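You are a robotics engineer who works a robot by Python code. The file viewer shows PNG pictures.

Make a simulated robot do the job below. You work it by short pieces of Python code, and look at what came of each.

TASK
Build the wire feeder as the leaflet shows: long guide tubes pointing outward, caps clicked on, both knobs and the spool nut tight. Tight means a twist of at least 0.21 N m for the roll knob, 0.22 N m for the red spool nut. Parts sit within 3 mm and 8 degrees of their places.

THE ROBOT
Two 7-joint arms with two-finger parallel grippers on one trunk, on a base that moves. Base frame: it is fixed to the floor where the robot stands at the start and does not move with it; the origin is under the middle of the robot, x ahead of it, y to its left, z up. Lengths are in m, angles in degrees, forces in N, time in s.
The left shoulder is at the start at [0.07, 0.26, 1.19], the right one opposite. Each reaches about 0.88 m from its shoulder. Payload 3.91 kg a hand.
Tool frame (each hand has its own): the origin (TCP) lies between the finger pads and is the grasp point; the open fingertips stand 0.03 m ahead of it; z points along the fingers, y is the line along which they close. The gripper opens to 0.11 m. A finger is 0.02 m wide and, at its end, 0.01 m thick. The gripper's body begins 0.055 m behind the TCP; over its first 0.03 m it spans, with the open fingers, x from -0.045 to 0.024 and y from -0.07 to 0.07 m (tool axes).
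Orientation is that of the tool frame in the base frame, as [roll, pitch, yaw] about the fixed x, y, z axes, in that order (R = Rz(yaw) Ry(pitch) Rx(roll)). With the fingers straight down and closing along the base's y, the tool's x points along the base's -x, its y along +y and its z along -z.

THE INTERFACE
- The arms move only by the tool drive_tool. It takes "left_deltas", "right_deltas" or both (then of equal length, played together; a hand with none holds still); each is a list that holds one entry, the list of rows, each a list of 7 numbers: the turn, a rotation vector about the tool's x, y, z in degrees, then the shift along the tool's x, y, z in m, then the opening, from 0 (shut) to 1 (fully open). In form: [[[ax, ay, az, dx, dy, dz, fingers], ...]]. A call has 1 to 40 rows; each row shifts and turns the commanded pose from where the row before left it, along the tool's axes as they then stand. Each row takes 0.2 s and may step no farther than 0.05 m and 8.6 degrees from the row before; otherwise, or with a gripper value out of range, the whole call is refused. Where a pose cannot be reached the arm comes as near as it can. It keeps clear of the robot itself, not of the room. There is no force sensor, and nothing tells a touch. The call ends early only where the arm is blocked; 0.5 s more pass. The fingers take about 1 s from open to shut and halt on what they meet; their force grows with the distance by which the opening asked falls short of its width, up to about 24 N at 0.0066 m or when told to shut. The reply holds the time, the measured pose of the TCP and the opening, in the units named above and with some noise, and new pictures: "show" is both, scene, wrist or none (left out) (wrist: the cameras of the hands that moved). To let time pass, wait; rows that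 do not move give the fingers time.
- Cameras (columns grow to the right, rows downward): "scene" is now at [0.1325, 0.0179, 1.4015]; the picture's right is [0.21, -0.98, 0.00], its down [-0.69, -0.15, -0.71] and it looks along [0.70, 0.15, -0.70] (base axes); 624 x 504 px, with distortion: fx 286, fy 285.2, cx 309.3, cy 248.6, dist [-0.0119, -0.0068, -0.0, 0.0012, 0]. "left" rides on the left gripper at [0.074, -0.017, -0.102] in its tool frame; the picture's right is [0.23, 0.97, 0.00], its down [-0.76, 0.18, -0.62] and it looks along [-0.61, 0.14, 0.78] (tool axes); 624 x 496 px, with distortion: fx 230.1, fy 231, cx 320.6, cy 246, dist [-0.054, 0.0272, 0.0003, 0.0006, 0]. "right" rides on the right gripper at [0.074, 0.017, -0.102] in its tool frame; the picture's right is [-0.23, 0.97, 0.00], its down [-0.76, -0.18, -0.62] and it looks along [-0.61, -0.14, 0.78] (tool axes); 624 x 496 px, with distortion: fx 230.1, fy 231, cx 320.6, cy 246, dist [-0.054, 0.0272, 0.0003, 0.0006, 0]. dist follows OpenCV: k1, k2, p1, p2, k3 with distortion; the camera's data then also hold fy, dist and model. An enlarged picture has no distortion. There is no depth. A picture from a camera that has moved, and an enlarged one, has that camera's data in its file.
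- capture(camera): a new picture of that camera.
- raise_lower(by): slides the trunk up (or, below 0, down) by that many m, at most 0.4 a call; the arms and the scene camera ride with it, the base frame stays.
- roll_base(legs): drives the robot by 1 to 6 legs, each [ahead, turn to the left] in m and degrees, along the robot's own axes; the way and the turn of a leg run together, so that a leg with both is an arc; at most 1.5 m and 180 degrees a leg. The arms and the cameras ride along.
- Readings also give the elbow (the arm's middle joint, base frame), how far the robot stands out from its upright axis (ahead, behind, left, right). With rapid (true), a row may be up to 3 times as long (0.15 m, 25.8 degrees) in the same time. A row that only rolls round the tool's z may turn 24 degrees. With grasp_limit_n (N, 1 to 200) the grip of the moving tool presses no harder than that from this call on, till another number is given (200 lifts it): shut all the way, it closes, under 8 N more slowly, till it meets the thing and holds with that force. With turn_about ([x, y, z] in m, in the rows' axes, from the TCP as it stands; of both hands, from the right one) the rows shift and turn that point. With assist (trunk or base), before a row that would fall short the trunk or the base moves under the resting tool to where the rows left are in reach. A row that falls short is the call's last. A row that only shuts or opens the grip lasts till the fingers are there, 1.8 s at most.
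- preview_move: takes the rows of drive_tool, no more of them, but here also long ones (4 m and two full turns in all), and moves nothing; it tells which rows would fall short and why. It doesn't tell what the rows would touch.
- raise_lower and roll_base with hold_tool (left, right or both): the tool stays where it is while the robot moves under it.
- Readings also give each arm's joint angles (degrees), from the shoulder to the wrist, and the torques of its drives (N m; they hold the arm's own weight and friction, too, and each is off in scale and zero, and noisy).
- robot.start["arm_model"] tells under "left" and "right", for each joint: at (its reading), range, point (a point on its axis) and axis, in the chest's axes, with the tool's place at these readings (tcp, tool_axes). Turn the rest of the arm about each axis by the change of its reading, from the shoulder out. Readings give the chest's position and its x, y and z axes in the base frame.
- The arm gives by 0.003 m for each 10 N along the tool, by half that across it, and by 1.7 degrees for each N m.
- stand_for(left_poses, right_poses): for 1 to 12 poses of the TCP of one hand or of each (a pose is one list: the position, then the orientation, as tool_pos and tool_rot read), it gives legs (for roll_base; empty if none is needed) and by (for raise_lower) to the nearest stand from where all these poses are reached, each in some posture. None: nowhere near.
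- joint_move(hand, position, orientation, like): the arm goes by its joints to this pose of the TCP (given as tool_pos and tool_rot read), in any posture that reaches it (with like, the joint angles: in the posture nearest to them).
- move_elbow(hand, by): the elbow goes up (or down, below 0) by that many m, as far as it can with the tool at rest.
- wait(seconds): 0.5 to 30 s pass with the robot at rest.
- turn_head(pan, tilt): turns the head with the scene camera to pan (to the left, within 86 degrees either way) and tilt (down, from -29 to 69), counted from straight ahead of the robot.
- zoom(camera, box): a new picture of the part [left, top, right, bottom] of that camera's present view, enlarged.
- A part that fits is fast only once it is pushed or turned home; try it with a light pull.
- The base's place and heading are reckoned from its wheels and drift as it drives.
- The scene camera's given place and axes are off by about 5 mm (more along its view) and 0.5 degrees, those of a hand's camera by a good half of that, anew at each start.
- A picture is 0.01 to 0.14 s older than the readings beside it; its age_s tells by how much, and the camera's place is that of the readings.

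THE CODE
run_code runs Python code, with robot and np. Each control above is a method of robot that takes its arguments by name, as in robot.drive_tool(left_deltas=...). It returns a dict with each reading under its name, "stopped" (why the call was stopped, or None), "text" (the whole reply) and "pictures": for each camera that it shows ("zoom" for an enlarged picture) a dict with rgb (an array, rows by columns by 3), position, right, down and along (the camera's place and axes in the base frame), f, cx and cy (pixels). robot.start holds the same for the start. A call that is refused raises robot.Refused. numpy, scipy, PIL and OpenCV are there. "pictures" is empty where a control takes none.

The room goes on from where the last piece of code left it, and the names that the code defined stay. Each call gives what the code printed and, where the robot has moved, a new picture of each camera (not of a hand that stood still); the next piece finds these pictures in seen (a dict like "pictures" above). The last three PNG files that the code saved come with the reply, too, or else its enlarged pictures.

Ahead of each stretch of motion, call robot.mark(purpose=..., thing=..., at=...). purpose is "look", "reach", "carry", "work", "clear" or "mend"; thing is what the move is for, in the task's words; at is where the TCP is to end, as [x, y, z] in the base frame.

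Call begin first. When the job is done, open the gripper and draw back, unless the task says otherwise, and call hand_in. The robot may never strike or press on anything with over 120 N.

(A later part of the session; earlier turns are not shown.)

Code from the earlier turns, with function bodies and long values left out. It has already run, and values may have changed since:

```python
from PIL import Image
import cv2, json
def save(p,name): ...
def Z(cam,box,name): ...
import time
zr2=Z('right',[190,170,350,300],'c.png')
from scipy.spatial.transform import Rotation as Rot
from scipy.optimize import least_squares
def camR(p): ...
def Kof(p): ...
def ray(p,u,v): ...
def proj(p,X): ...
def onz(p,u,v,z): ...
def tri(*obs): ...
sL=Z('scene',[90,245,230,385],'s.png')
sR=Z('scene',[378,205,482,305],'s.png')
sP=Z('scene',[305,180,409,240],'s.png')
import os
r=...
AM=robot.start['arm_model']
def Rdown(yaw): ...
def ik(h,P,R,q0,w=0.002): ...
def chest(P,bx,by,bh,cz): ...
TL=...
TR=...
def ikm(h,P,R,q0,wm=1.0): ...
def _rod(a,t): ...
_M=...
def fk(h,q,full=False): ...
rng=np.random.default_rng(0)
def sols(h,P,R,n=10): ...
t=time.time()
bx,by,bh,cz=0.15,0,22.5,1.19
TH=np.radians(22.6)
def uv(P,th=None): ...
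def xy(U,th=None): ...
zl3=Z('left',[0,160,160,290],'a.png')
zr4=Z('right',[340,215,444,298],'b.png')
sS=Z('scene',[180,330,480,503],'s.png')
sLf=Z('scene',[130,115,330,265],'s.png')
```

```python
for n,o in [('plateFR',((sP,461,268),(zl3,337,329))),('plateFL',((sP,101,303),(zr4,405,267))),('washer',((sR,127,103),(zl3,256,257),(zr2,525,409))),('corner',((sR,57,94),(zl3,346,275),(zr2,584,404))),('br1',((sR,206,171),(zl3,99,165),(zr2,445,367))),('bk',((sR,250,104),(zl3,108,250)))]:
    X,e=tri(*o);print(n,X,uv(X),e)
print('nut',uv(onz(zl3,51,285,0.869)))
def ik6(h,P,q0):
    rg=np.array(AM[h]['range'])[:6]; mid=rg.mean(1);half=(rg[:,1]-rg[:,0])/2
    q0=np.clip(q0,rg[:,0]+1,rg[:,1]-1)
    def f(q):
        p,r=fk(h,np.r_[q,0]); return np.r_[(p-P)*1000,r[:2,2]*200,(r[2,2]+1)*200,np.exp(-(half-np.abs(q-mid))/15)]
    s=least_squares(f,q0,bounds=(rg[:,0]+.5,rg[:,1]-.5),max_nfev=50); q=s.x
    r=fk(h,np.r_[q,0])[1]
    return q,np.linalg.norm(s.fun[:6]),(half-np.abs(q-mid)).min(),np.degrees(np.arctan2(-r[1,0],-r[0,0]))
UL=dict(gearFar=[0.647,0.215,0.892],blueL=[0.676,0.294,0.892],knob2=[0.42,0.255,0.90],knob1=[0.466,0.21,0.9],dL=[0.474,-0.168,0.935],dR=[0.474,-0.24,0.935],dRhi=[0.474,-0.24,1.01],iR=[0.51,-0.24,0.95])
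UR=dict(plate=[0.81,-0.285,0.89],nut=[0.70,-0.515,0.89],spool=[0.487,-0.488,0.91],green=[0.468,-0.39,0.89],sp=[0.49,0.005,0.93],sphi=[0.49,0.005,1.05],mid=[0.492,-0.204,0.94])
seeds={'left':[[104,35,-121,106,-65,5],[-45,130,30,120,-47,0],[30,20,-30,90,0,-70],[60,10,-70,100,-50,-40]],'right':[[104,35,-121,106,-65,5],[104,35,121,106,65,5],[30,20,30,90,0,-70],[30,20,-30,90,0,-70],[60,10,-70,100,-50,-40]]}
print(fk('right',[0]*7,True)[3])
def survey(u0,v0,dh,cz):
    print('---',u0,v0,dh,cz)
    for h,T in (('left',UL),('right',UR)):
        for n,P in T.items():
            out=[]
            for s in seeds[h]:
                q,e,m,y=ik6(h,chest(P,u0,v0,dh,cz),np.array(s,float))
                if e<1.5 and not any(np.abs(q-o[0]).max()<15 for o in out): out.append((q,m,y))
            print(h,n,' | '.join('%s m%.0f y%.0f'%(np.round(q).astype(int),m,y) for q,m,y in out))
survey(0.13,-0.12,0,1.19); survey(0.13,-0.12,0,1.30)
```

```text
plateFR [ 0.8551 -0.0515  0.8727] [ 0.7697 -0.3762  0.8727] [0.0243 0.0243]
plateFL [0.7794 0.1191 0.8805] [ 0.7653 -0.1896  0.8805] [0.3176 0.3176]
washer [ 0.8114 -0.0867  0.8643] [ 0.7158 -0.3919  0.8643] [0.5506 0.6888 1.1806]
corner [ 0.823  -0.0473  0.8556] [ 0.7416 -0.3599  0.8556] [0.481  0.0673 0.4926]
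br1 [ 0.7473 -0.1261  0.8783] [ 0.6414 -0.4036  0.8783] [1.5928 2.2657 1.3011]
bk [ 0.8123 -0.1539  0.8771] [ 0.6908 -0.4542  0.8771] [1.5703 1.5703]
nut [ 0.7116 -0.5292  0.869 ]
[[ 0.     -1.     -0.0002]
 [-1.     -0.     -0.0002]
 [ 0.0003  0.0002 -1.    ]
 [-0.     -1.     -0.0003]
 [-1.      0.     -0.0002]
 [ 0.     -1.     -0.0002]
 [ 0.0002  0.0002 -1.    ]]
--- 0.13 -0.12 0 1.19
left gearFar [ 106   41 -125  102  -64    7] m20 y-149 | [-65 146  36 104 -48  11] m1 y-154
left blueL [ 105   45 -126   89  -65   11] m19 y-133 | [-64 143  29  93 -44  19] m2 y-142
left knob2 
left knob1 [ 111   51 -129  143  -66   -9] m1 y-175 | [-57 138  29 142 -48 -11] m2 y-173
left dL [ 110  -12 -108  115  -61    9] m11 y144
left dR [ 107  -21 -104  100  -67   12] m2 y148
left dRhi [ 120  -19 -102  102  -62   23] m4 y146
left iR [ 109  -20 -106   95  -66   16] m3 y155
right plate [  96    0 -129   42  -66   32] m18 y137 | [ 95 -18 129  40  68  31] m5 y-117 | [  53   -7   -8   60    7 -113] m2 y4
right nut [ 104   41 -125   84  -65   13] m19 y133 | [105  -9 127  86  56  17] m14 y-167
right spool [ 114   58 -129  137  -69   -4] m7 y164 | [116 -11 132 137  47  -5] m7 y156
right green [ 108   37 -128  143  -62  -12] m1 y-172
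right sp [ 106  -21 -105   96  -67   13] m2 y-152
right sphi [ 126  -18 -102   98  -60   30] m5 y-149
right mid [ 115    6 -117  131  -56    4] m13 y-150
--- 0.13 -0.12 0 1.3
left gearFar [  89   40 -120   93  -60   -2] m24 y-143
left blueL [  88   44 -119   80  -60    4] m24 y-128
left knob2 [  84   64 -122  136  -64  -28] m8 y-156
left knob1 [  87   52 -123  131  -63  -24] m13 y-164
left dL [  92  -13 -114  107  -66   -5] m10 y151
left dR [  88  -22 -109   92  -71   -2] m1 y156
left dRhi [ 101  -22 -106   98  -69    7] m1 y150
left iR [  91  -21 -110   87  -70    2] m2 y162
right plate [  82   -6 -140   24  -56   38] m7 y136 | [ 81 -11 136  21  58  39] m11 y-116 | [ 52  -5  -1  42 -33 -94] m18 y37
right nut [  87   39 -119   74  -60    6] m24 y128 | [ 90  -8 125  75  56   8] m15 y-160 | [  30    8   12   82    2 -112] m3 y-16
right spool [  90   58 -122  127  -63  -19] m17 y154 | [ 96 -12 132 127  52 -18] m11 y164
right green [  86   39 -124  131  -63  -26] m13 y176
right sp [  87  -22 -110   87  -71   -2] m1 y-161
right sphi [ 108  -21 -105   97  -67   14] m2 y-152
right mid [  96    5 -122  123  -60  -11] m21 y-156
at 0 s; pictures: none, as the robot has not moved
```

```python
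seeds={'left':[[104,35,-121,106,-65,5]],'right':[[104,35,-121,106,-65,5]]}
UL['gearNear']=[0.514,0.277,0.89]; UL['dLhi']=[0.474,-0.168,1.01]
UR=dict(plate=[0.808,-0.283,0.89],platehi=[0.80,-0.283,0.95],green=[0.468,-0.39,0.89],brass=[0.64,-0.41,0.89],gL=[0.492,-0.132,0.94],gLhi=[0.492,-0.132,1.0],mid=[0.492,-0.204,1.0],gR=[0.492,-0.276,0.94])
survey(0.13,-0.17,0,1.19); survey(0.13,-0.17,0,1.26); survey(0.12,-0.18,0,1.25)
UL0=UL;UL={}
URA=UR;UR=dict(nut=[0.71,-0.525,0.89],washer=[0.716,-0.392,0.885],spool=[0.487,-0.488,0.91],sp=[0.49,0.005,0.93],sphi=[0.49,0.005,1.05])
survey(0.06,-0.185,22,1.26); survey(0.13,-0.17,15,1.26)
print(uv([0.29,0.40,0.9]),uv(onz(sL,195,404,0.885)))
```

```text
--- 0.13 -0.17 0 1.19
left gearFar [ 106   46 -125   99  -65    7] m19 y-141
left blueL [ 105   49 -126   84  -66   12] m18 y-124
left knob2 [ 119   76 -133  143  -76   -7] m1 y-154
left knob1 [ 113   62 -130  140  -70   -7] m4 y-162
left dL [ 112   -6 -112  123  -58    6] m17 y143
left dR [ 109  -15 -107  111  -63   10] m8 y145
left dRhi [ 122  -12 -104  112  -59   21] m11 y143
left iR [ 112  -13 -109  105  -62   14] m10 y152
left gearNear [ 112   68 -128  123  -71   -2] m13 y-141
left dLhi [ 124   -3 -108  124  -55   17] m20 y142
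right plate [  95   -7 -132   36  -66   37] m15 y140
right platehi [ 103   -4 -131   46  -67   38] m16 y144
right green [ 108   26 -127  143  -59  -12] m1 y-162
right brass [ 105   29 -124  106  -62    6] m22 y164
right gL [ 111  -10 -110  114  -60   10] m13 y-147
right gLhi [ 121   -8 -107  115  -57   19] m15 y-146
right mid [ 123    1 -112  126  -54   15] m18 y-147
right gR [ 115    9 -119  133  -56    3] m11 y-151
--- 0.13 -0.17 0 1.26
left gearFar [  95   46 -122   94  -62    1] m22 y-138
left blueL [  94   48 -122   79  -62    8] m22 y-122
left knob2 [  95   75 -124  136  -68  -19] m8 y-147
left knob1 [  96   62 -125  133  -66  -17] m11 y-156
left dL [ 101   -7 -116  119  -61   -3] m16 y147
left dR [  98  -16 -111  106  -66    1] m7 y149
left dRhi [ 110  -15 -107  111  -63   11] m8 y145
left iR [ 100  -14 -112  102  -64    5] m9 y155
left gearNear [  95   68 -122  117  -65  -10] m19 y-137
left dLhi [ 113   -6 -111  123  -58    7] m17 y143
right plate [  86  -11 -139   27  -59   40] m8 y140
right platehi [  95   -5 -129   41  -65   32] m18 y141
right green [  94   28 -126  136  -62  -21] m8 y-168
right brass [  95   29 -122  100  -60   -1] m24 y160
right gL [ 100  -11 -113  110  -63    1] m12 y-151
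right gLhi [ 110  -10 -110  113  -61    9] m13 y-148
right mid [ 112   -1 -115  124  -57    5] m20 y-148
right gR [ 103    8 -121  129  -59   -7] m15 y-155
--- 0.12 -0.18 0 1.25
left gearFar [  96   46 -122   92  -62    4] m22 y-136
left blueL [  95   47 -122   76  -63   10] m21 y-120
left knob2 [  99   76 -125  135  -70  -16] m9 y-145
left knob1 [  99   63 -125  131  -67  -14] m13 y-154
left dL [ 103   -5 -116  120  -60   -2] m18 y149
left dR [ 100  -14 -111  108  -65    2] m9 y150
left dRhi [ 112  -13 -108  112  -61   12] m10 y146
left iR [ 103  -12 -112  103  -63    7] m11 y156
left gearNear [  98   68 -123  115  -66   -8] m18 y-135
left dLhi [ 115   -4 -112  124  -57    8] m19 y145
right plate 
right platehi [  94  -10 -135   33  -65   40] m12 y140
right green [  96   26 -125  135  -62  -18] m9 y-168
right brass [  96   27 -122   99  -60    1] m24 y160
right gL [ 101  -12 -113  107  -63    4] m11 y-153
right gLhi [ 111  -11 -110  110  -61   11] m12 y-150
right mid [ 113   -2 -114  122  -57    8] m21 y-149
right gR [ 105    7 -121  127  -58   -5] m17 y-156
--- 0.06 -0.185 22 1.26
right nut [  94   63 -121   83  -63    5] m21 y110
right washer [  93   48 -121   85  -62    4] m22 y127
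right spool [  99   79 -124  137  -71  -17] m7 y144
right sp [  99   -6 -118   92  -61    8] m17 y-172
right sphi [ 116   -5 -116   98  -58   22] m18 y-167
--- 0.13 -0.17 15 1.26
right nut [  95   61 -121   95  -63    0] m21 y123
right washer [  94   45 -121   97  -61    0] m23 y141
right spool 
right sp [  97  -15 -112   97  -65    4] m8 y-159
right sphi [ 116  -13 -108  103  -61   19] m10 y-154
[0.4214 0.2578 0.9   ] [0.4197 0.2581 0.885 ]
at 0 s; pictures: none, as the robot has not moved
```

```python
robot.mark(purpose='reach',thing='stand in front of the wire feeder',at=[0.62,0.05,1.21])
r=robot.roll_base(legs=[[0,-29.8],[0.221,0],[0,52.4]])
print(r['text'])
```

```text
clock: 5.7
left_tool_pos: [0.4664, 0.4608, 1.2036]
left_tool_rot: [180.0, 0.0, -157.9]
left_width: 0.11
left_joint angles: [-22.2, 144.1, 26.5, 98.5, -72.6, 46.7, 129.9]
left_joint torques: [13.14, 9.09, 4.1, -5.64, -0.17, 0.0, 0.01]
left_elbow: [0.2152, 0.4088, 1.4682]
right_tool_pos: [0.6233, 0.0445, 1.1777]
right_tool_rot: [-180.0, 0.0, -158.0]
right_width: 0.11
right_joint angles: [140.8, 1.1, -114.4, 96.8, -59.8, 47.7, -172.4]
right_joint torques: [13.75, 6.42, 2.84, -5.48, -0.05, 0.4, -0.24]
right_elbow: [0.5799, -0.2129, 1.4741]
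trunk travel left (down, up): [-0.7, 0.24]
robot x, y, heading: [0.2008, -0.1079, 22.1]
stands out: [0.521, 0.284, 0.552, 0.328]
chest position: [0.1948, -0.1101, 1.1892]
chest axes: [[0.9268, 0.3757, -0.0003], [-0.3757, 0.9268, 0.0004], [0.0004, -0.0003, 1.0]]
head pan, tilt: [12.1, 44.5]
at 6 s; pictures: scene, right, left
```

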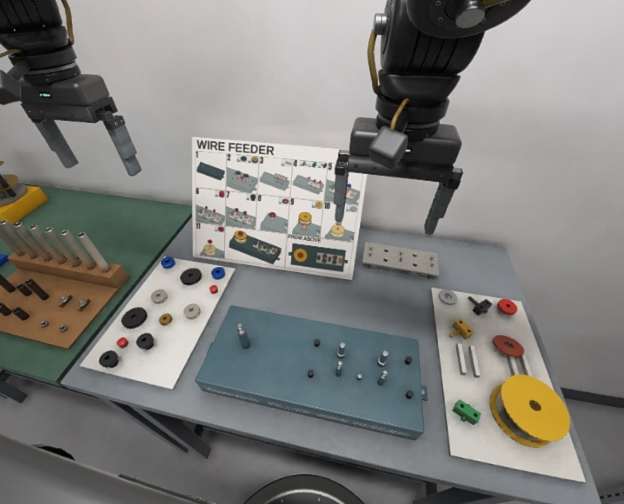

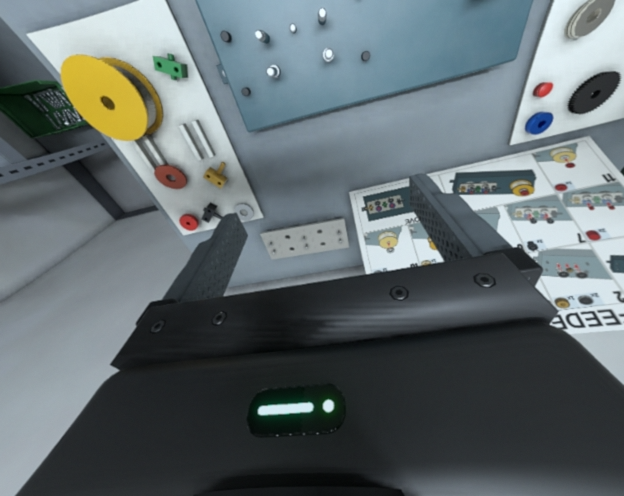

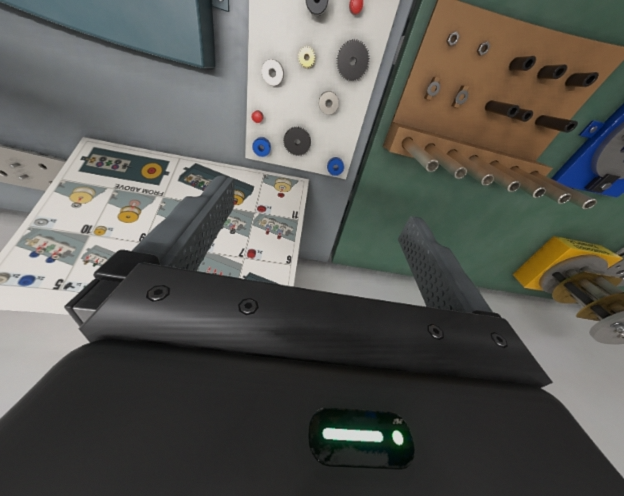

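```python
from scipy.ndimage import map_coordinates, gaussian_filter, gaussian_filter1d
RW=Rot.from_euler('z',-np.degrees(TH),degrees=True).as_matrix()   # base -> W (u,v,z)
CAL={c:np.zeros(6) for c in('scene','left','right')}
class Pic:
    def __init__(s,p,cam):
        s.cam=cam; s.rgb=np.asarray(p['rgb']); s.f=p['f']; s.fy=p.get('fy',p['f']); s.cx=p['cx']; s.cy=p['cy']
        s.dist=np.array(p['dist'],float) if 'dist' in p else None
        s.R0=RW@camR(p); s.t0=RW@np.array(p['position'],float)
    def pose(s,cal=None):
        d=CAL[s.cam] if cal is None else cal
        return s.R0@Rot.from_rotvec(d[:3]).as_matrix(), s.t0+s.R0@d[3:6]
    def proj(s,X):
        R,t=s.pose(); c=(np.asarray(X,float)-t)@R; x=c[...,0]/c[...,2]; y=c[...,1]/c[...,2]
        if s.dist is not None:
            k1,k2,p1,p2,k3=s.dist; r2=x*x+y*y; g=1+k1*r2+k2*r2*r2
            x,y=x*g+2*p1*x*y+p2*(r2+2*x*x), y*g+p1*(r2+2*y*y)+2*p2*x*y
        return np.stack([s.f*x+s.cx,s.fy*y+s.cy],-1)
    def dirc(s,u,v):
        if s.dist is not None:
            x,y=cv2.undistortPoints(np.array([[[u,v]]],float),np.array([[s.f,0,s.cx],[0,s.fy,s.cy],[0,0,1]]),s.dist)[0,0]
        else: x,y=(u-s.cx)/s.f,(v-s.cy)/s.f
        d=np.array([x,y,1.]);return d/np.linalg.norm(d)
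    def onz(s,u,v,z):
        R,t=s.pose(); d=R@s.dirc(u,v); return t+d*(z-t[2])/d[2]
def cap(cam): return Pic(robot.capture(camera=cam)['pictures'][cam],cam)
FULL={}
def shot(cam,C,half=0.0,full=None):
    f=full or cap(cam); C=np.array(C,float)
    pts=f.proj(C+np.array([[a,b,c] for a in(-half,half) for b in(-half,half) for c in(0,)]))
    lo=pts.min(0);hi=pts.max(0);c=(lo+hi)/2; H,Wd=f.rgb.shape[:2]
    w=max(104,hi[0]-lo[0],(hi[1]-lo[1])*Wd/H); w=min(w,Wd); h=w*H/Wd
    if c[0]<0 or c[0]>Wd or c[1]<0 or c[1]>H: return None
    l=np.clip(c[0]-w/2,0,Wd-w);t=np.clip(c[1]-h/2,0,H-h)
    return Pic(robot.zoom(camera=cam,box=[int(l),int(t),int(l+w),int(t+h)])['pictures']['zoom'],cam)
def samp(p,X,img=None):
    q=p.proj(X).astype(np.float32); sh=q.shape[:-1]; q=q.reshape(-1,sh[-1],2)
    o=cv2.remap((p.rgb if img is None else img).astype(np.float32),q[...,0],q[...,1],cv2.INTER_LINEAR,borderMode=cv2.BORDER_REPLICATE)
    return o.reshape(*sh,-1)
def ortho(p,C,half,n=300):
    g=np.linspace(half,-half,n); U,V=np.meshgrid(g,g,indexing='ij')
    return samp(p,np.stack([C[0]+U,C[1]+V,np.full_like(U,C[2])],-1))
def fitcirc(p,C,r,search=0.005,rtol=0.0006,sign=0,arc=None,res=None):
    C=np.array(C,float); R,t=p.pose(); res=res or max(np.linalg.norm(C-t)/p.f*0.7,0.00005)
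    half=r+rtol+search+6*res; n=int(2*half/res)|1; res=2*half/(n-1)
    im=np.sqrt(ortho(p,C,half,n).clip(0))*16; im=gaussian_filter(im,(1.3,1.3,0))
    gu=-np.gradient(im,axis=0); gv=-np.gradient(im,axis=1)
    an=np.radians(np.arange(0,360,5.) if arc is None else np.array(arc,float)); ca,sa=np.cos(an),np.sin(an)
    def edge(g): return np.sqrt((g**2).mean(-1)) if sign==0 else np.maximum(sign*g.mean(-1),0)
    k=int(search/res); c0=(n-1)//2; best=(-1,)
    E=[np.minimum(edge(gu*c+gv*s_),12.)**0.7 for c,s_ in zip(ca,sa)]
    for rr in np.arange(r-rtol,r+rtol+1e-9,res*0.8):
        acc=0
        for e,c,s_ in zip(E,ca,sa):
            i=c0-int(round(rr*c/res));j=c0-int(round(rr*s_/res)); acc=acc+e[i-k:i+k+1,j-k:j+k+1]
        m=np.unravel_index(acc.argmax(),acc.shape)
        if acc[m]>best[0]: best=(acc[m],(k-m[0])*res,(k-m[1])*res,rr)
    x=np.array(best[1:])
    for w in (3,2.2):
        d=np.linspace(-w,w,25)*res; rr=x[2]+d
        I=c0-(x[0]+np.outer(ca,rr))/res; J=c0-(x[1]+np.outer(sa,rr))/res
        g=np.stack([map_coordinates(gu[...,c],[I,J],order=3)*ca[:,None]+map_coordinates(gv[...,c],[I,J],order=3)*sa[:,None] for c in range(3)],-1)
        e=edge(g); m=e.argmax(1); ok=(m>0)&(m<24)&(e.max(1)>0.25*np.median(e.max(1)))
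        P=x[:2]+np.c_[ca,sa][ok]*rr[m[ok]][:,None]
        if ok.sum()<5: break
        s=least_squares(lambda y:(np.linalg.norm(P-y[:2],axis=1)-y[2])/res,x,loss='cauchy',f_scale=0.5,x_scale=res); x=s.x
    inl=(np.abs(s.fun)<0.8).sum()/len(an) if ok.sum()>=5 else 0
    return dict(C=C+[x[0],x[1],0],r=x[2],inl=inl,p=p)
def tile(f,label='',n=208,mult=1.7):
    half=f['r']*mult+0.001; im=ortho(f['p'],f['C'],half,n).clip(0,255).astype(np.uint8).copy()
    for a in np.radians(np.arange(0,360,12)):
        cv2.circle(im,(int(round(((n-1)/2-f['r']/half*(n-1)/2*np.sin(a))*16)),int(round(((n-1)/2-f['r']/half*(n-1)/2*np.cos(a))*16))),12,(0,255,0),-1,cv2.LINE_AA,4)
    cv2.putText(im,label,(2,12),0,0.42,(255,255,0),1,cv2.LINE_AA); return im
def sheet(ts,name='a.png',cols=5):
    ts=list(ts)
    while len(ts)%cols and len(ts)>cols: ts.append(np.zeros_like(ts[0]))
    Image.fromarray(np.vstack([np.hstack(ts[i:i+cols]) for i in range(0,len(ts),cols)]).astype(np.uint8)).save(name)
def show(p,name='a.png'): Image.fromarray(p.rgb.astype(np.uint8)).save(name)
F={'dL':([0.474,-0.168,0.943],0.003),'dR':([0.474,-0.240,0.943],0.003),'iL':([0.509,-0.168,0.939],0.004),'iR':([0.509,-0.24,0.939],0.004),'mid':([0.474,-0.204,0.91],0.003),
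 'pFL':([0.4615,-0.122,0.912],0.0045),'pBL':([0.519,-0.122,0.912],0.0045),'pFR':([0.4615,-0.286,0.912],0.0045),'pBR':([0.519,-0.286,0.912],0.0045),'sp':([0.490,0.005,0.972],0.004)}
fs=cap('scene');fr=cap('right');fl=cap('left')
a=shot('scene',[0.49,-0.204,0.92],0.09,fs);show(a,'a.png'); b=shot('right',[0.49,-0.204,0.92],0.09,fr);show(b,'b.png')
ts=[];res={}
for n,(C,r_) in F.items():
    for cam,f in(('scene',fs),('right',fr)):
        p=shot(cam,C,0,f)
        if p is None: continue
        o=fitcirc(p,C,r_,search=0.012); res[n,cam]=o; ts.append(tile(o,n+' '+cam)); print(n,cam,o['C'],round(o['r']*1000,2),round(o['inl'],2))
sheet(ts,'c.png')
```

```text
Traceback (most recent call last):
  File "code15", line 82, in <module>
    a=shot('scene',[0.49,-0.204,0.92],0.09,fs);show(a,'a.png'); b=shot('right',[0.49,-0.204,0.92],0.09,fr);show(b,'b.png')
                                                                                                           ~~~~^^^^^^^^^^^
  File "code15", line 78, in show
    def show(p,name='a.png'): Image.fromarray(p.rgb.astype(np.uint8)).save(name)
                                              ^^^^^
AttributeError: 'NoneType' object has no attribute 'rgb'
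at 6 s; pictures: a.png
```

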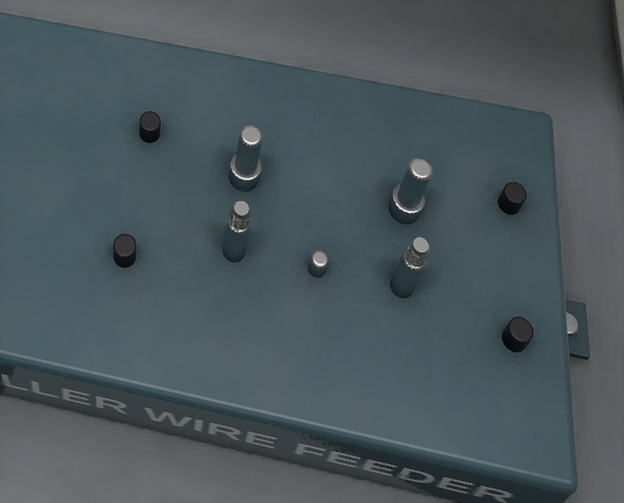

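```python
def shot(cam,C,half=0.0,full=None):
    f=full or cap(cam); C=np.array(C,float); H,Wd=f.rgb.shape[:2]; c=f.proj(C)
    R,t=f.pose()
    if c[0]<0 or c[0]>Wd or c[1]<0 or c[1]>H or (C-t)@R[:,2]<=0: return None
    an=np.radians(np.arange(0,360,20)); pts=f.proj(C+half*np.c_[np.cos(an),np.sin(an),0*an]).clip([0,0],[Wd,H])
    lo=pts.min(0);hi=pts.max(0);c=(lo+hi)/2
    w=max(104,hi[0]-lo[0],(hi[1]-lo[1])*Wd/H); w=min(w,Wd); h=w*H/Wd
    l=np.clip(c[0]-w/2,0,Wd-w);t=np.clip(c[1]-h/2,0,H-h)
    return Pic(robot.zoom(camera=cam,box=[int(l),int(t),int(l+w),int(t+h)])['pictures']['zoom'],cam)
b=shot('right',[0.49,-0.204,0.92],0.09,fr);show(b,'b.png')
ts=[];res={}
for n,(C,r_) in F.items():
    for cam,f in(('scene',fs),('right',fr)):
        p=shot(cam,C,0,f)
        if p is None: continue
        o=fitcirc(p,C,r_,search=0.012); res[n,cam]=o; ts.append(tile(o,n+' '+cam)); print(n,cam,o['C'],round(o['r']*1000,2),round(o['inl'],2))
sheet(ts,'c.png')
```

```text
dL scene [ 0.4748 -0.1687  0.943 ] 3.01 1.0
dL right [ 0.4765 -0.1676  0.943 ] 3.01 1.0
dR scene [ 0.4744 -0.2409  0.943 ] 3.01 1.0
dR right [ 0.4762 -0.2393  0.943 ] 3.0 1.0
iL scene [ 0.5092 -0.169   0.939 ] 4.15 0.88
iL right [ 0.51   -0.1677  0.939 ] 3.72 0.96
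iR scene [ 0.5089 -0.2413  0.939 ] 4.14 0.83
iR right [ 0.5097 -0.2394  0.939 ] 3.71 0.85
mid scene [ 0.4747 -0.2048  0.91  ] 3.1 1.0
mid right [ 0.476  -0.2034  0.91  ] 2.75 0.94
pFL scene [ 0.463  -0.1225  0.912 ] 4.83 0.76
pBL scene [ 0.5209 -0.1228  0.912 ] 4.88 0.82
pBL right [ 0.5224 -0.122   0.912 ] 4.29 0.75
pFR scene [ 0.462  -0.2868  0.912 ] 4.84 0.78
pFR right [ 0.4639 -0.2852  0.912 ] 4.71 0.68
pBR scene [ 0.5199 -0.2869  0.912 ] 4.87 0.83
pBR right [ 0.5217 -0.2855  0.912 ] 4.69 0.67
sp scene [0.4917 0.0049 0.972 ] 3.93 0.64
at 6 s; pictures: b.png, c.png
```

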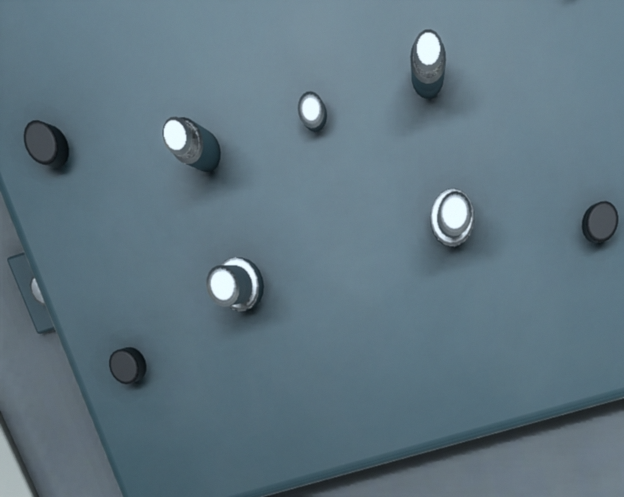

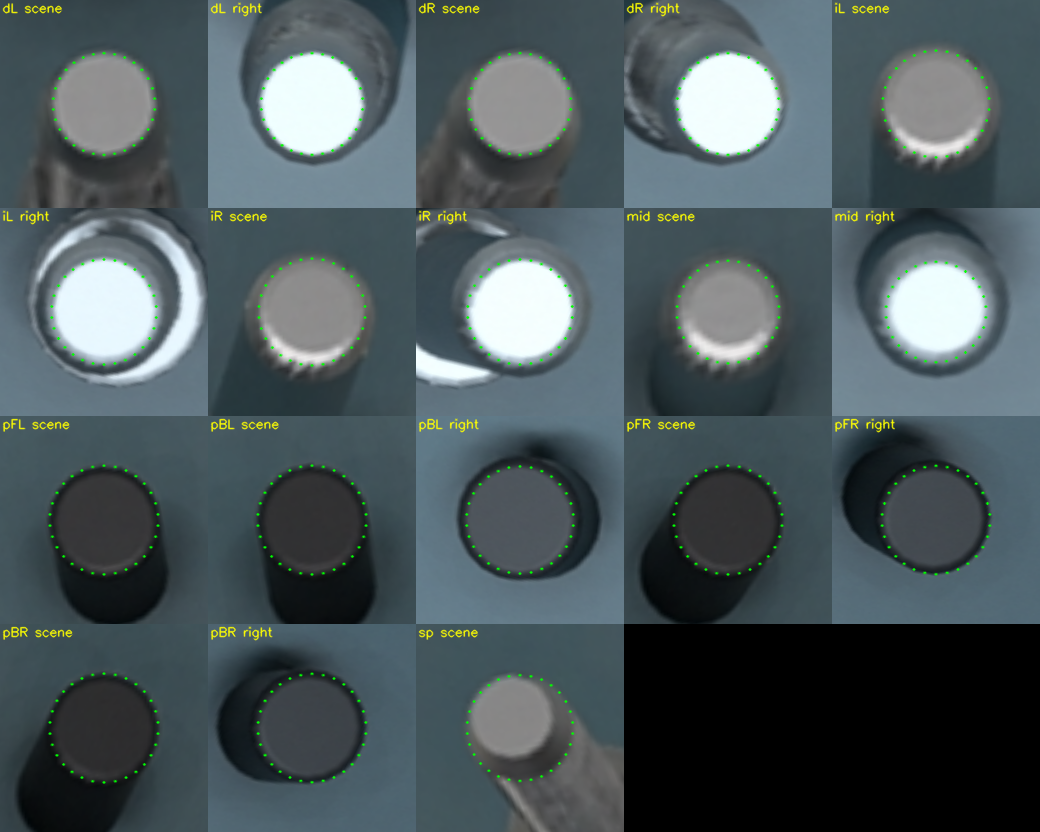

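```python
OBS=[]  # (feature, cam, R0, t0, dir in camera, tag)
def addobs(n,o,tag=''):
    p=o['p'];R,t=p.pose(); d=R.T@(o['C']-t); OBS.append(dict(n=n,cam=p.cam,R0=p.R0,t0=p.t0,d=d/np.linalg.norm(d),tag=tag,r=o['r']/np.linalg.norm(o['C']-t)))
def trio(os_):
    A=np.zeros((3,3));b=np.zeros(3);rs=[]
    for o in os_:
        R,t=o['p'].pose(); d=o['C']-t; d/=np.linalg.norm(d);M=np.eye(3)-np.outer(d,d);A+=M;b+=M@t;rs.append((t,M))
    X=np.linalg.solve(A,b); return X,np.array([np.linalg.norm(M@(X-t)) for t,M in rs])*1000
for n in('dL','dR'):
    for cam in('scene','right'): addobs(n,res[n,cam],'A0')
gs=shot('scene',[0.56,0.22,0.865],0.16,fs);show(gs,'a.png'); gl=shot('left',[0.56,0.22,0.865],0.15,fl)
def big(p,C,half,name,n=800,step=0.01):
    im=ortho(p,C,half,n).clip(0,255).astype(np.uint8).copy()
    for k in (0,1):
        for g in np.arange(np.ceil((C[k]-half)/step),np.floor((C[k]+half)/step)+1)*step:
            i=int(round((C[k]+half-g)/(2*half)*(n-1)))
            if k==0: cv2.line(im,(0,i),(8,i),(255,0,0),1);cv2.putText(im,'%.0f'%(g*1000),(10,i+4),0,0.35,(255,0,0),1,cv2.LINE_AA)
            else: cv2.line(im,(i,0),(i,8),(255,0,0),1);cv2.putText(im,'%.0f'%(g*1000),(i-12,20),0,0.35,(255,0,0),1,cv2.LINE_AA)
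    if name: Image.fromarray(im).save(name)
    return im
big(gs,[0.56,0.22,0.870],0.16,'a.png',step=0.02); big(gl,[0.56,0.22,0.870],0.16,'b.png',step=0.02)
gr=shot('right',[0.62,-0.42,0.865],0.26,fr); big(gr,[0.63,-0.40,0.874],0.24,'c.png',step=0.02)
```

```text
at 6 s; pictures: a.png, b.png, c.png
```

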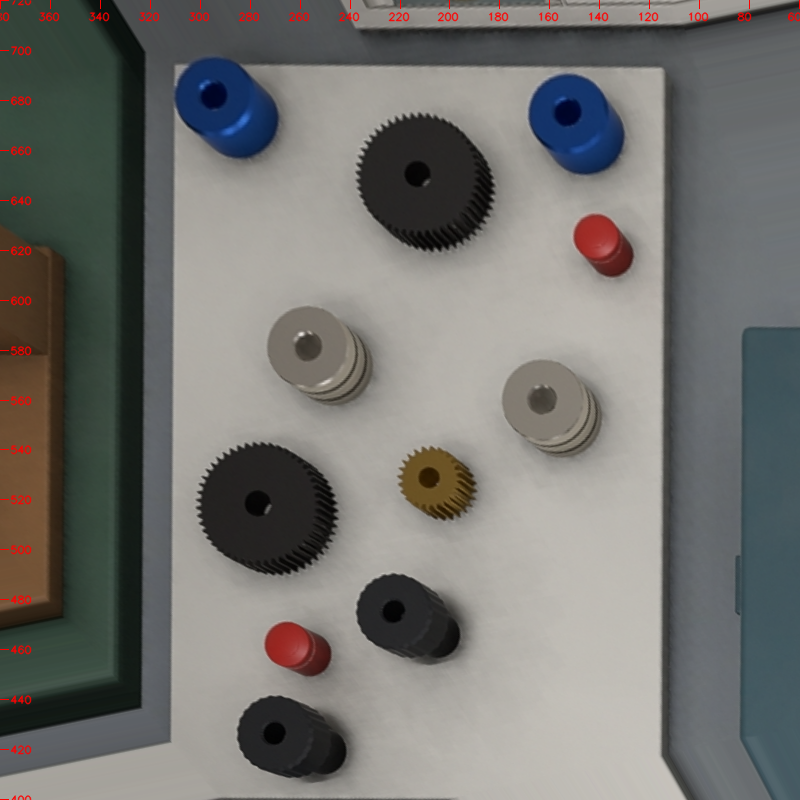

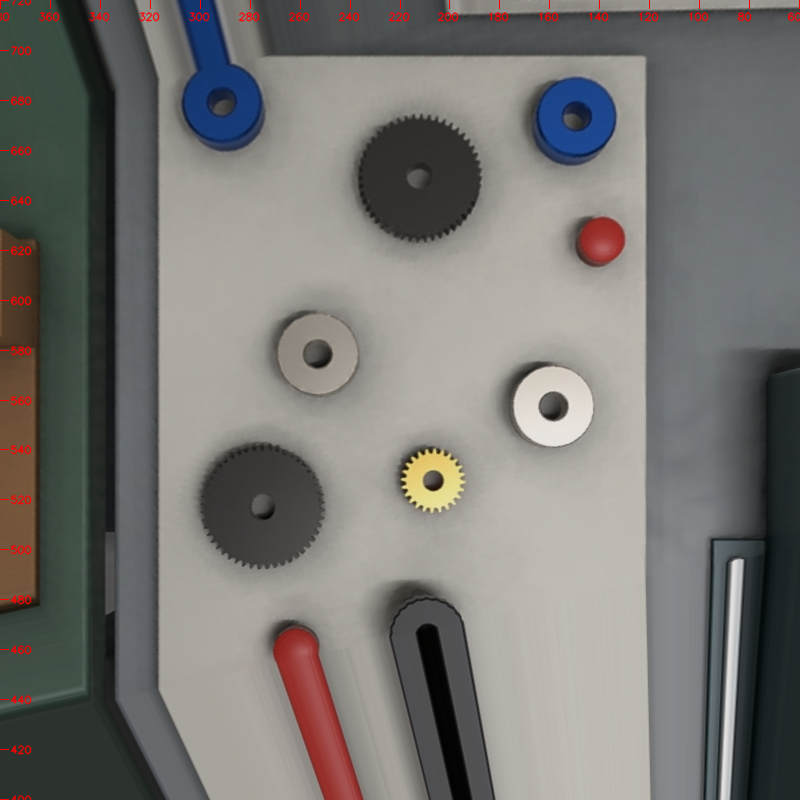

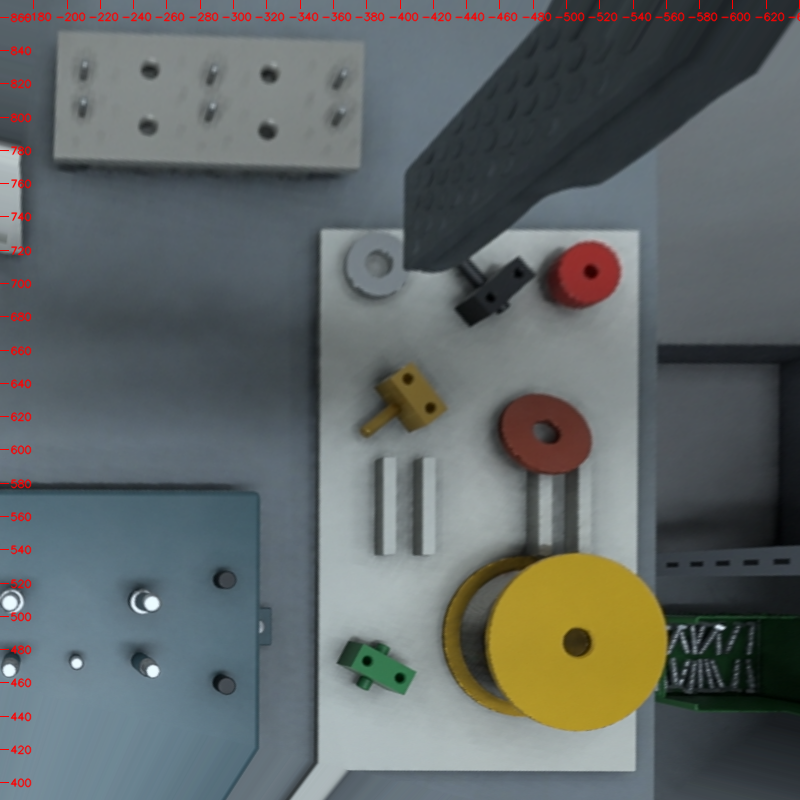

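```python
PL={'gearFar':([0.650,0.213,0.869],0.0053),'gearNear':([0.518,0.276,0.869],0.0053),'pinion':([0.528,0.207,0.869],0.0043),'rollA':([0.579,0.253,0.874],0.016),'rollB':([0.558,0.159,0.874],0.016),'blueA':([0.679,0.291,0.874],0.0053),'blueB':([0.673,0.149,0.874],0.0053)}
ts=[]
for n,(C,r_) in PL.items():
    oo=[]
    for cam,f in(('scene',fs),('left',fl)):
        p=shot(cam,C,0,f); o=fitcirc(p,C,r_,search=0.005,rtol=0.001); res[n,cam]=o; oo.append(o); ts.append(tile(o,n+' '+cam)); print(n,cam,o['C'],round(o['r']*1000,2),round(o['inl'],2))
    print('   ',*trio(oo))
sheet(ts,'a.png')
p=shot('scene',[0.47,0.24,0.87],0,fs);show(p,'b.png')
p=shot('scene',[0.62,0.17,0.87],0,fs);show(p,'c.png')
```

```text
gearFar scene [0.651  0.2135 0.869 ] 5.09 0.88
gearFar left [0.6486 0.2124 0.869 ] 4.13 0.5
    [0.6486 0.2121 0.8714] [0.7107 0.7107]
gearNear scene [0.519  0.2777 0.869 ] 5.11 0.82
gearNear left [0.517  0.2749 0.869 ] 4.75 0.64
    [0.5171 0.2745 0.8729] [0.0046 0.0046]
pinion scene [0.5293 0.2089 0.869 ] 4.13 1.0
pinion left [0.5278 0.2068 0.869 ] 4.19 1.0
    [0.5278 0.2069 0.8719] [0.0438 0.0438]
rollA scene [0.5792 0.2539 0.874 ] 15.78 0.75
rollA left [0.5781 0.2529 0.874 ] 15.83 0.97
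    [0.5781 0.2527 0.8757] [0.2107 0.2107]
rollB scene [0.5576 0.1603 0.874 ] 16.23 0.9
rollB left [0.5573 0.1593 0.874 ] 15.8 0.92
    [0.5571 0.1596 0.8751] [0.1329 0.1329]
blueA scene [0.6785 0.2909 0.874 ] 5.0 0.75
blueA left [0.6779 0.291  0.874 ] 5.3 0.9
    [0.6781 0.2908 0.8742] [0.3004 0.3004]
blueB scene [0.6719 0.1504 0.874 ] 5.11 0.65
blueB left [0.6723 0.1497 0.874 ] 5.74 0.78
    [0.6718 0.15   0.8745] [0.3466 0.3466]
at 6 s; pictures: a.png, b.png, c.png
```

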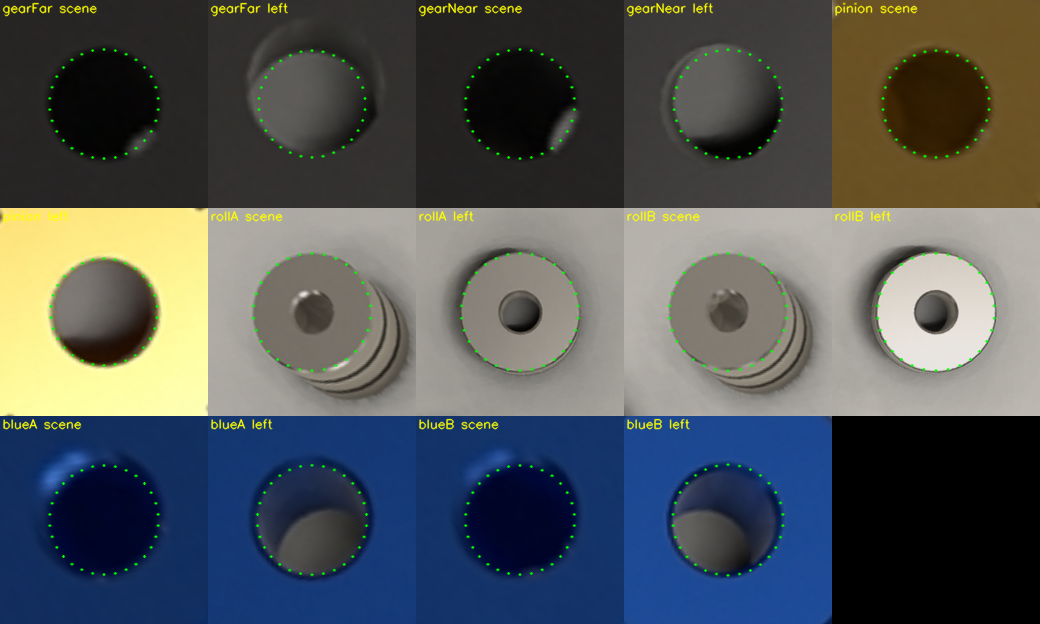

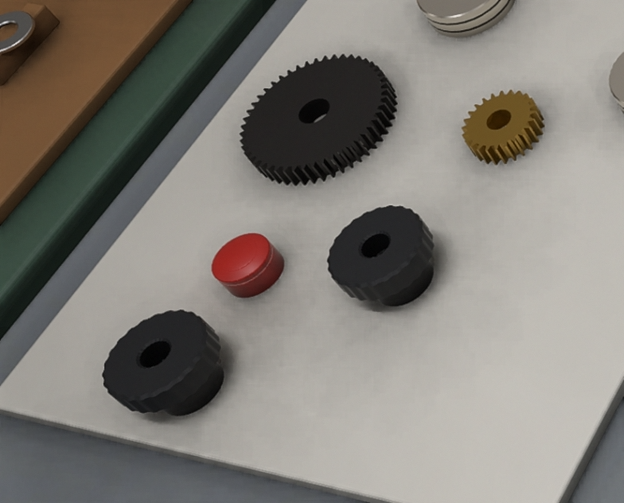

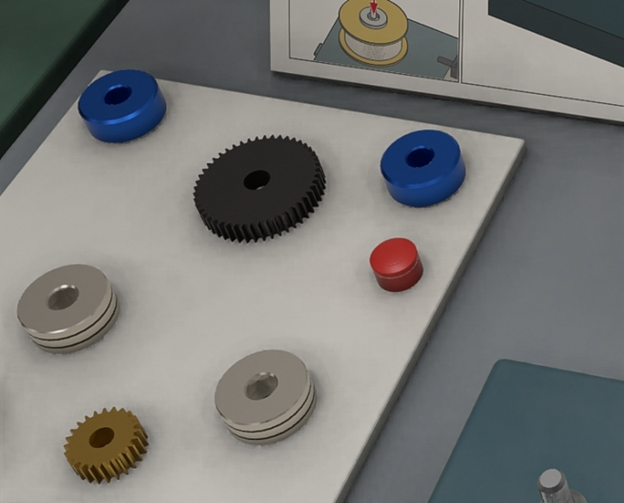

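```python
Z('scene',[320,160,470,250],'a.png')
pl1=Pic(robot.zoom(camera='left',box=[140,165,280,276])['pictures']['zoom'],'left');show(pl1,'b.png')
pl2=Pic(robot.zoom(camera='left',box=[375,205,515,316])['pictures']['zoom'],'left');show(pl2,'c.png')
```

```text
at 6 s; pictures: a.png, b.png, c.png
```

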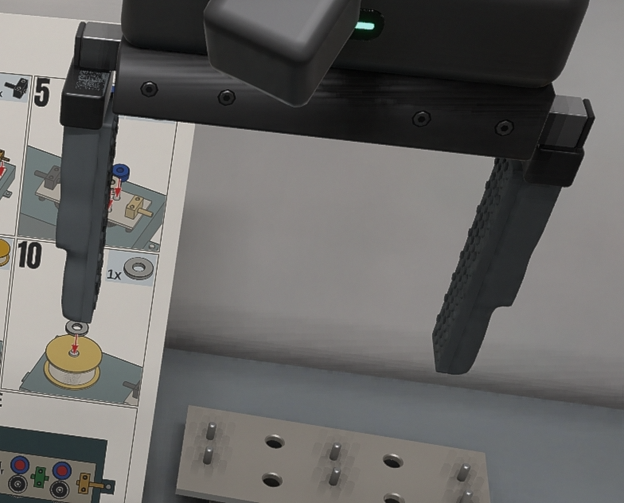

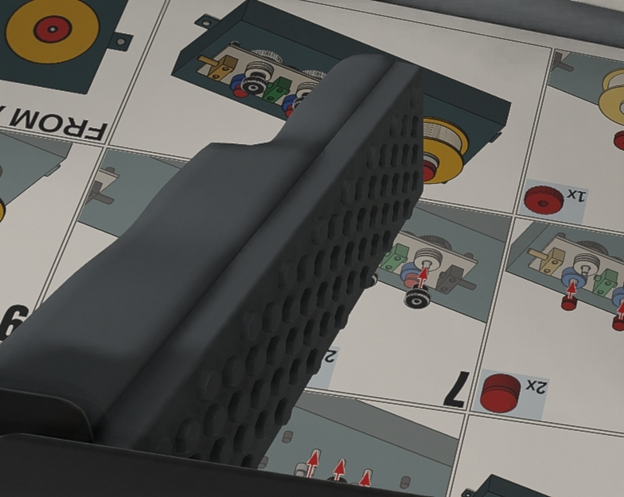

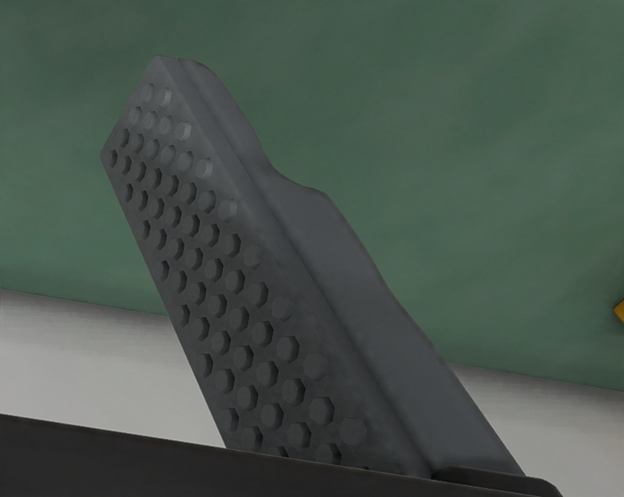

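```python
def _mount(s):
    al=np.array([-0.6074,s*0.1416,0.7817]);ri=np.array([s*0.2266,0.974,0]);al/=np.linalg.norm(al);ri-=al*(al@ri);ri/=np.linalg.norm(ri)
    return np.array([ri,np.cross(al,ri),al]).T,np.array([0.074,-s*0.017,-0.102])
MNT={'left':_mount(1),'right':_mount(-1)}
def toolof(p):
    Rm,tm=MNT[p.cam]; R=p.R0@Rm.T; return p.t0-R@tm,R
def tool(h): return toolof(cap(h))
def yawof(R): return np.degrees(np.arctan2(-R[1,0],-R[0,0]))
def tiltof(R): return np.degrees(R[:2,2])
LOG=[];LAST={}
def note(r,hands=('left','right')):
    LAST.update(r)
    for h in('left','right'):
        p=cap(h);P,R=toolof(p)
        Pm=RW@np.array(r[h+'_tool_pos']);Rm_=RW@Rot.from_euler('xyz',r[h+'_tool_rot'],degrees=True).as_matrix()
        LOG.append(dict(h=h,P=P,R=R,Pm=Pm,Rm=Rm_,q=np.array(r[h+'_joint angles']),tq=np.array(r[h+'_joint torques']),w=r[h+'_width'],t=r['clock']))
        if h in hands: print(h,'P',np.round(P*1000,2),'yaw %.2f'%yawof(R),'tilt',np.round(tiltof(R),2),'w',r[h+'_width'],'\n   q',r[h+'_joint angles'],'tq',r[h+'_joint torques'])
    if r['stopped']: print('STOPPED',r['stopped'])
    extra=[l for l in r['text'].split('\n') if l.split(':')[0] not in r]
    if extra: print(extra)
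def basepose(P,R): return list(map(float,RW.T@np.array(P))),list(map(float,Rot.from_matrix(RW.T@R).as_euler('xyz',degrees=True)))
def mark(purpose,thing,P): robot.mark(purpose=purpose,thing=thing,at=[round(float(x),4) for x in RW.T@np.array(P,float)])
STAND=[0.139,-0.178,-0.53,1.245]
def post(h,P,yaw,seed=(100,35,-121,106,-62,5)):
    q,e,m,y=ik6(h,chest(P,*STAND),np.array(seed,float)); d=(yaw-STAND[2]-y+180)%360-180
    return np.r_[q,d if h=='left' else -d],e,m
for h in('left','right'):
    P,R=tool(h);print(h,P,yawof(R),tiltof(R))
qL=post('left',[0.517,0.2745,1.02],-135);qR=post('right',[0.52,-0.46,1.0],180);print(qL,qR)
for h,q1 in(('left',qL[0]),('right',qR[0])):
    q0=np.array(r[h+'_joint angles']) if h+'_joint angles' in r else np.array(AM[h]['at'])
    for s in np.linspace(0,1,9):
        P,R,pts,_=fk(h,q0+(q1-q0)*s,True); print(h,round(s,2),P+[STAND[0],STAND[1],STAND[3]],R[:,2],pts[3]+[STAND[0],STAND[1],STAND[3]])
```

```text
left [0.6083 0.2464 1.2025] -0.5186422378190471 [-0.0835 -0.0964]
right [ 0.5932 -0.1975  1.1769] -0.558715846240799 [-0.0196  0.0815]
(array([ 132.1598,   69.5727, -135.3953,  126.851 ,  -77.8026,    7.8163,    8.0522]), np.float64(0.006650595540646149), np.float64(6.197381214107722)) (array([ 117.565 ,   40.3934, -125.8706,  137.123 ,  -63.4905,    2.1478,    0.1114]), np.float64(0.008159094309242236), np.float64(6.87700486604956))
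left 0.0 [0.6054 0.2492 1.2576] [-0.0004  0.0002 -1.    ] [0.3533 0.2926 1.526 ]
left 0.12 [0.5309 0.3642 1.2613] [ 0.0981 -0.0007 -0.9952] [0.2532 0.3481 1.5122]
left 0.25 [0.4606 0.4253 1.2099] [ 0.1493 -0.0809 -0.9855] [0.1774 0.3944 1.4584]
left 0.38 [0.4257 0.4303 1.1292] [ 0.1667 -0.21   -0.9634] [0.1414 0.4293 1.3828]
left 0.5 [0.4293 0.3923 1.054 ] [ 0.1437 -0.3357 -0.9309] [0.1492 0.4514 1.3089]
left 0.62 [0.4543 0.3349 1.006 ] [ 0.0816 -0.4025 -0.9118] [0.1919 0.461  1.2584]
left 0.75 [0.4813 0.2844 0.9877] [ 0.0103 -0.3707 -0.9287] [0.2516 0.4592 1.2452]
left 0.88 [0.5014 0.2621 0.9931] [-0.0248 -0.2295 -0.973 ] [0.3065 0.4478 1.2721]
left 1.0 [0.5128 0.278  1.02  ] [-0. -0. -1.] [0.3366 0.4289 1.3312]
right 0.0 [ 0.5948 -0.1964  1.2332] [ 0.0006  0.0013 -1.    ] [ 0.4581 -0.4175  1.5306]
right 0.12 [ 0.606  -0.2346  1.2058] [ 0.0105 -0.0027 -0.9999] [ 0.473  -0.4504  1.5174]
right 0.25 [ 0.6114 -0.2723  1.1762] [ 0.0166 -0.0077 -0.9998] [ 0.4852 -0.4831  1.5014]
right 0.38 [ 0.6109 -0.3089  1.1454] [ 0.0195 -0.0125 -0.9997] [ 0.4944 -0.5156  1.483 ]
right 0.5 [ 0.6043 -0.3438  1.114 ] [ 0.0194 -0.0161 -0.9997] [ 0.5002 -0.5474  1.4626]
right 0.62 [ 0.5918 -0.3765  1.0829] [ 0.0168 -0.0175 -0.9997] [ 0.5025 -0.5785  1.4406]
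right 0.75 [ 0.5737 -0.4064  1.053 ] [ 0.0123 -0.0157 -0.9998] [ 0.5012 -0.6085  1.4175]
right 0.88 [ 0.5504 -0.4332  1.0251] [ 0.0065 -0.0101 -0.9999] [ 0.496  -0.6373  1.3937]
right 1.0 [ 0.5226 -0.4565  1.    ] [-0.  0. -1.] [ 0.4871 -0.6645  1.3698]
at 6 s; pictures: none, as the robot has not moved
```

```python
FEAT={}
def feat(n,C,r,sign=0,rtol=0.0003,arc=None): FEAT[n]=dict(C=np.array(C,float),r=r,sign=sign,rtol=rtol,arc=arc)
feat('dL',[0.476,-0.168,0.942],0.003,-1,0.00015);feat('dR',[0.4757,-0.24,0.942],0.003,-1,0.00015)
feat('iL',[0.510,-0.168,0.939],0.0036,-1,0.0002);feat('iR',[0.5097,-0.24,0.939],0.0036,-1,0.0002);feat('mid',[0.476,-0.204,0.91],0.00265,-1,0.0002)
for n,C in(('pFL',[0.464,-0.122,0.912]),('pBL',[0.522,-0.122,0.912]),('pFR',[0.4635,-0.286,0.912]),('pBR',[0.5215,-0.286,0.912])): feat(n,C,0.0043,-1,0.0002)
feat('sp',[0.4917,0.005,0.972],0.003,-1,0.0002)
feat('rollA',[0.5781,0.2527,0.875],0.0158,0,0.0002);feat('rollB',[0.5571,0.1596,0.875],0.0158,0,0.0002)
feat('rollAh',[0.5781,0.2527,0.875],0.0059,0,0.0002);feat('rollBh',[0.5571,0.1596,0.875],0.0059,0,0.0002)
feat('pinion',[0.5278,0.2069,0.871],0.00415,1,0.0002)
feat('gearFar',[0.6492,0.2121,0.871],0.0051,0,0.0002);feat('gearNear',[0.5175,0.275,0.871],0.0051,0,0.0002)
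feat('blueA',[0.6781,0.2908,0.875],0.0058,0,0.0002);feat('blueB',[0.6718,0.150,0.875],0.0058,0,0.0002)
OBS=[];PICS={}
def observe(cam,names,tag,search=0.003,thr=0.6,add=True,ts=None,quiet=False):
    f=cap(cam);out={}
    for n in names:
        d=FEAT[n];p=shot(cam,d['C'],d['r']*1.5,f)
        if p is None: continue
        PICS[tag,cam,n]=p
        o=fitcirc(p,d['C'],d['r'],search=search,rtol=d['rtol'],sign=d['sign'],arc=d['arc']);out[n]=o
        ok=o['inl']>=thr and abs(o['r']-d['r'])<d['rtol']+0.00025
        if ok and add: addobs(n,o,tag)
        if ts is not None: ts.append(tile(o,n+' '+cam[0]+('' if ok else ' X')))
        if not quiet: print(n,cam,np.round(o['C']*1000,2),'d',np.round((o['C']-d['C'])[:2]*1000,2),'r %.2f inl %.2f'%(o['r']*1000,o['inl']),'' if ok else 'X')
    return out
UNIT=['dL','dR','iL','iR','mid','pFL','pBL','pFR','pBR','sp'];LEFTP=['rollA','rollB','rollAh','rollBh','pinion','gearFar','gearNear','blueA','blueB']
ts=[];observe('scene',UNIT+LEFTP,'A0',ts=ts);sheet(ts,'a.png')
ts=[];observe('right',UNIT+['rollB','rollBh','gearFar','blueB'],'A0',ts=ts);observe('left',LEFTP,'A0',ts=ts);sheet(ts,'b.png')
```

```text
dL scene [ 475.27 -168.79  942.  ] d [-0.73 -0.79] r 3.02 inl 1.00 
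dR scene [ 474.9 -241.2  942. ] d [-0.8 -1.2] r 3.02 inl 1.00 
iL scene [ 509.23 -168.95  939.  ] d [-0.77 -0.95] r 4.15 inl 0.85 X
iR scene [ 508.92 -241.28  939.  ] d [-0.78 -1.28] r 4.15 inl 0.89 X
mid scene [ 474.67 -204.79  910.  ] d [-1.33 -0.79] r 3.10 inl 0.99 X
pFL scene [ 462.54 -122.6   912.  ] d [-1.46 -0.6 ] r 4.36 inl 0.97 
pBL scene [ 520.46 -122.87  912.  ] d [-1.54 -0.87] r 4.35 inl 0.88 
pFR scene [ 461.55 -286.52  912.  ] d [-1.95 -0.52] r 4.35 inl 1.00 
pBR scene [ 519.42 -286.73  912.  ] d [-2.08 -0.73] r 4.32 inl 0.93 
sp scene [492.47   5.46 972.  ] d [0.77 0.46] r 2.99 inl 0.97 
rollA scene [578.7  253.12 875.  ] d [0.6  0.42] r 15.74 inl 0.74 
rollB scene [557.05 159.71 875.  ] d [-0.05  0.11] r 16.20 inl 0.90 
rollAh scene [578.02 252.61 875.  ] d [-0.08 -0.09] r 5.19 inl 0.79 X
rollBh scene [556.86 159.59 875.  ] d [-0.24 -0.01] r 5.34 inl 0.75 X
pinion scene [528.3 207.5 871. ] d [0.5 0.6] r 4.12 inl 0.99 
gearFar scene [649.59 212.13 871.  ] d [0.39 0.03] r 5.07 inl 0.88 
gearNear scene [518.02 276.03 871.  ] d [0.52 1.03] r 5.08 inl 0.82 
blueA scene [677.72 290.02 875.  ] d [-0.38 -0.78] r 4.99 inl 0.75 X
blueB scene [671.03 149.67 875.  ] d [-0.77 -0.33] r 5.06 inl 0.83 X
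dL right [ 476.36 -167.54  942.  ] d [0.36 0.46] r 3.02 inl 1.00 
dR right [ 476.08 -239.5   942.  ] d [0.38 0.5 ] r 3.01 inl 1.00 
iL right [ 509.96 -167.71  939.  ] d [-0.04  0.29] r 3.72 inl 0.97 
iR right [ 509.73 -239.37  939.  ] d [0.03 0.63] r 3.69 inl 0.86 
mid right [ 475.99 -203.36  910.  ] d [-0.01  0.64] r 2.75 inl 0.96 
pBL right [ 522.48 -122.07  912.  ] d [ 0.48 -0.07] r 4.26 inl 1.00 
pFR right [ 464.11 -284.81  912.  ] d [0.61 1.19] r 4.27 inl 1.00 
pBR right [ 521.77 -285.07  912.  ] d [0.27 0.93] r 4.27 inl 1.00 
rollB right [559.78 158.27 875.  ] d [ 2.68 -1.33] r 15.74 inl 0.82 
rollBh right [560.01 158.68 875.  ] d [ 2.91 -0.92] r 5.68 inl 0.57 X
gearFar right [651.69 210.41 871.  ] d [ 2.49 -1.69] r 5.07 inl 0.89 
blueB right [673.29 148.31 875.  ] d [ 1.49 -1.69] r 5.11 inl 0.88 X
rollA left [577.95 252.85 875.  ] d [-0.15  0.15] r 15.79 inl 0.89 
rollB left [557.21 159.47 875.  ] d [ 0.11 -0.13] r 15.77 inl 0.90 
rollAh left [578.21 252.92 875.  ] d [0.11 0.22] r 5.66 inl 0.82 
rollBh left [557.22 159.41 875.  ] d [ 0.12 -0.19] r 5.92 inl 0.96 
pinion left [527.76 206.89 871.  ] d [-0.04 -0.01] r 4.17 inl 1.00 
gearFar left [649.1  212.33 871.  ] d [-0.1   0.23] r 4.95 inl 0.51 X
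gearNear left [517.05 274.67 871.  ] d [-0.45 -0.33] r 4.73 inl 0.61 
blueA left [677.96 290.64 875.  ] d [-0.14 -0.16] r 5.72 inl 0.79 
blueB left [672.01 149.91 875.  ] d [ 0.21 -0.09] r 5.73 inl 0.79
at 6 s; pictures: a.png, b.png
```

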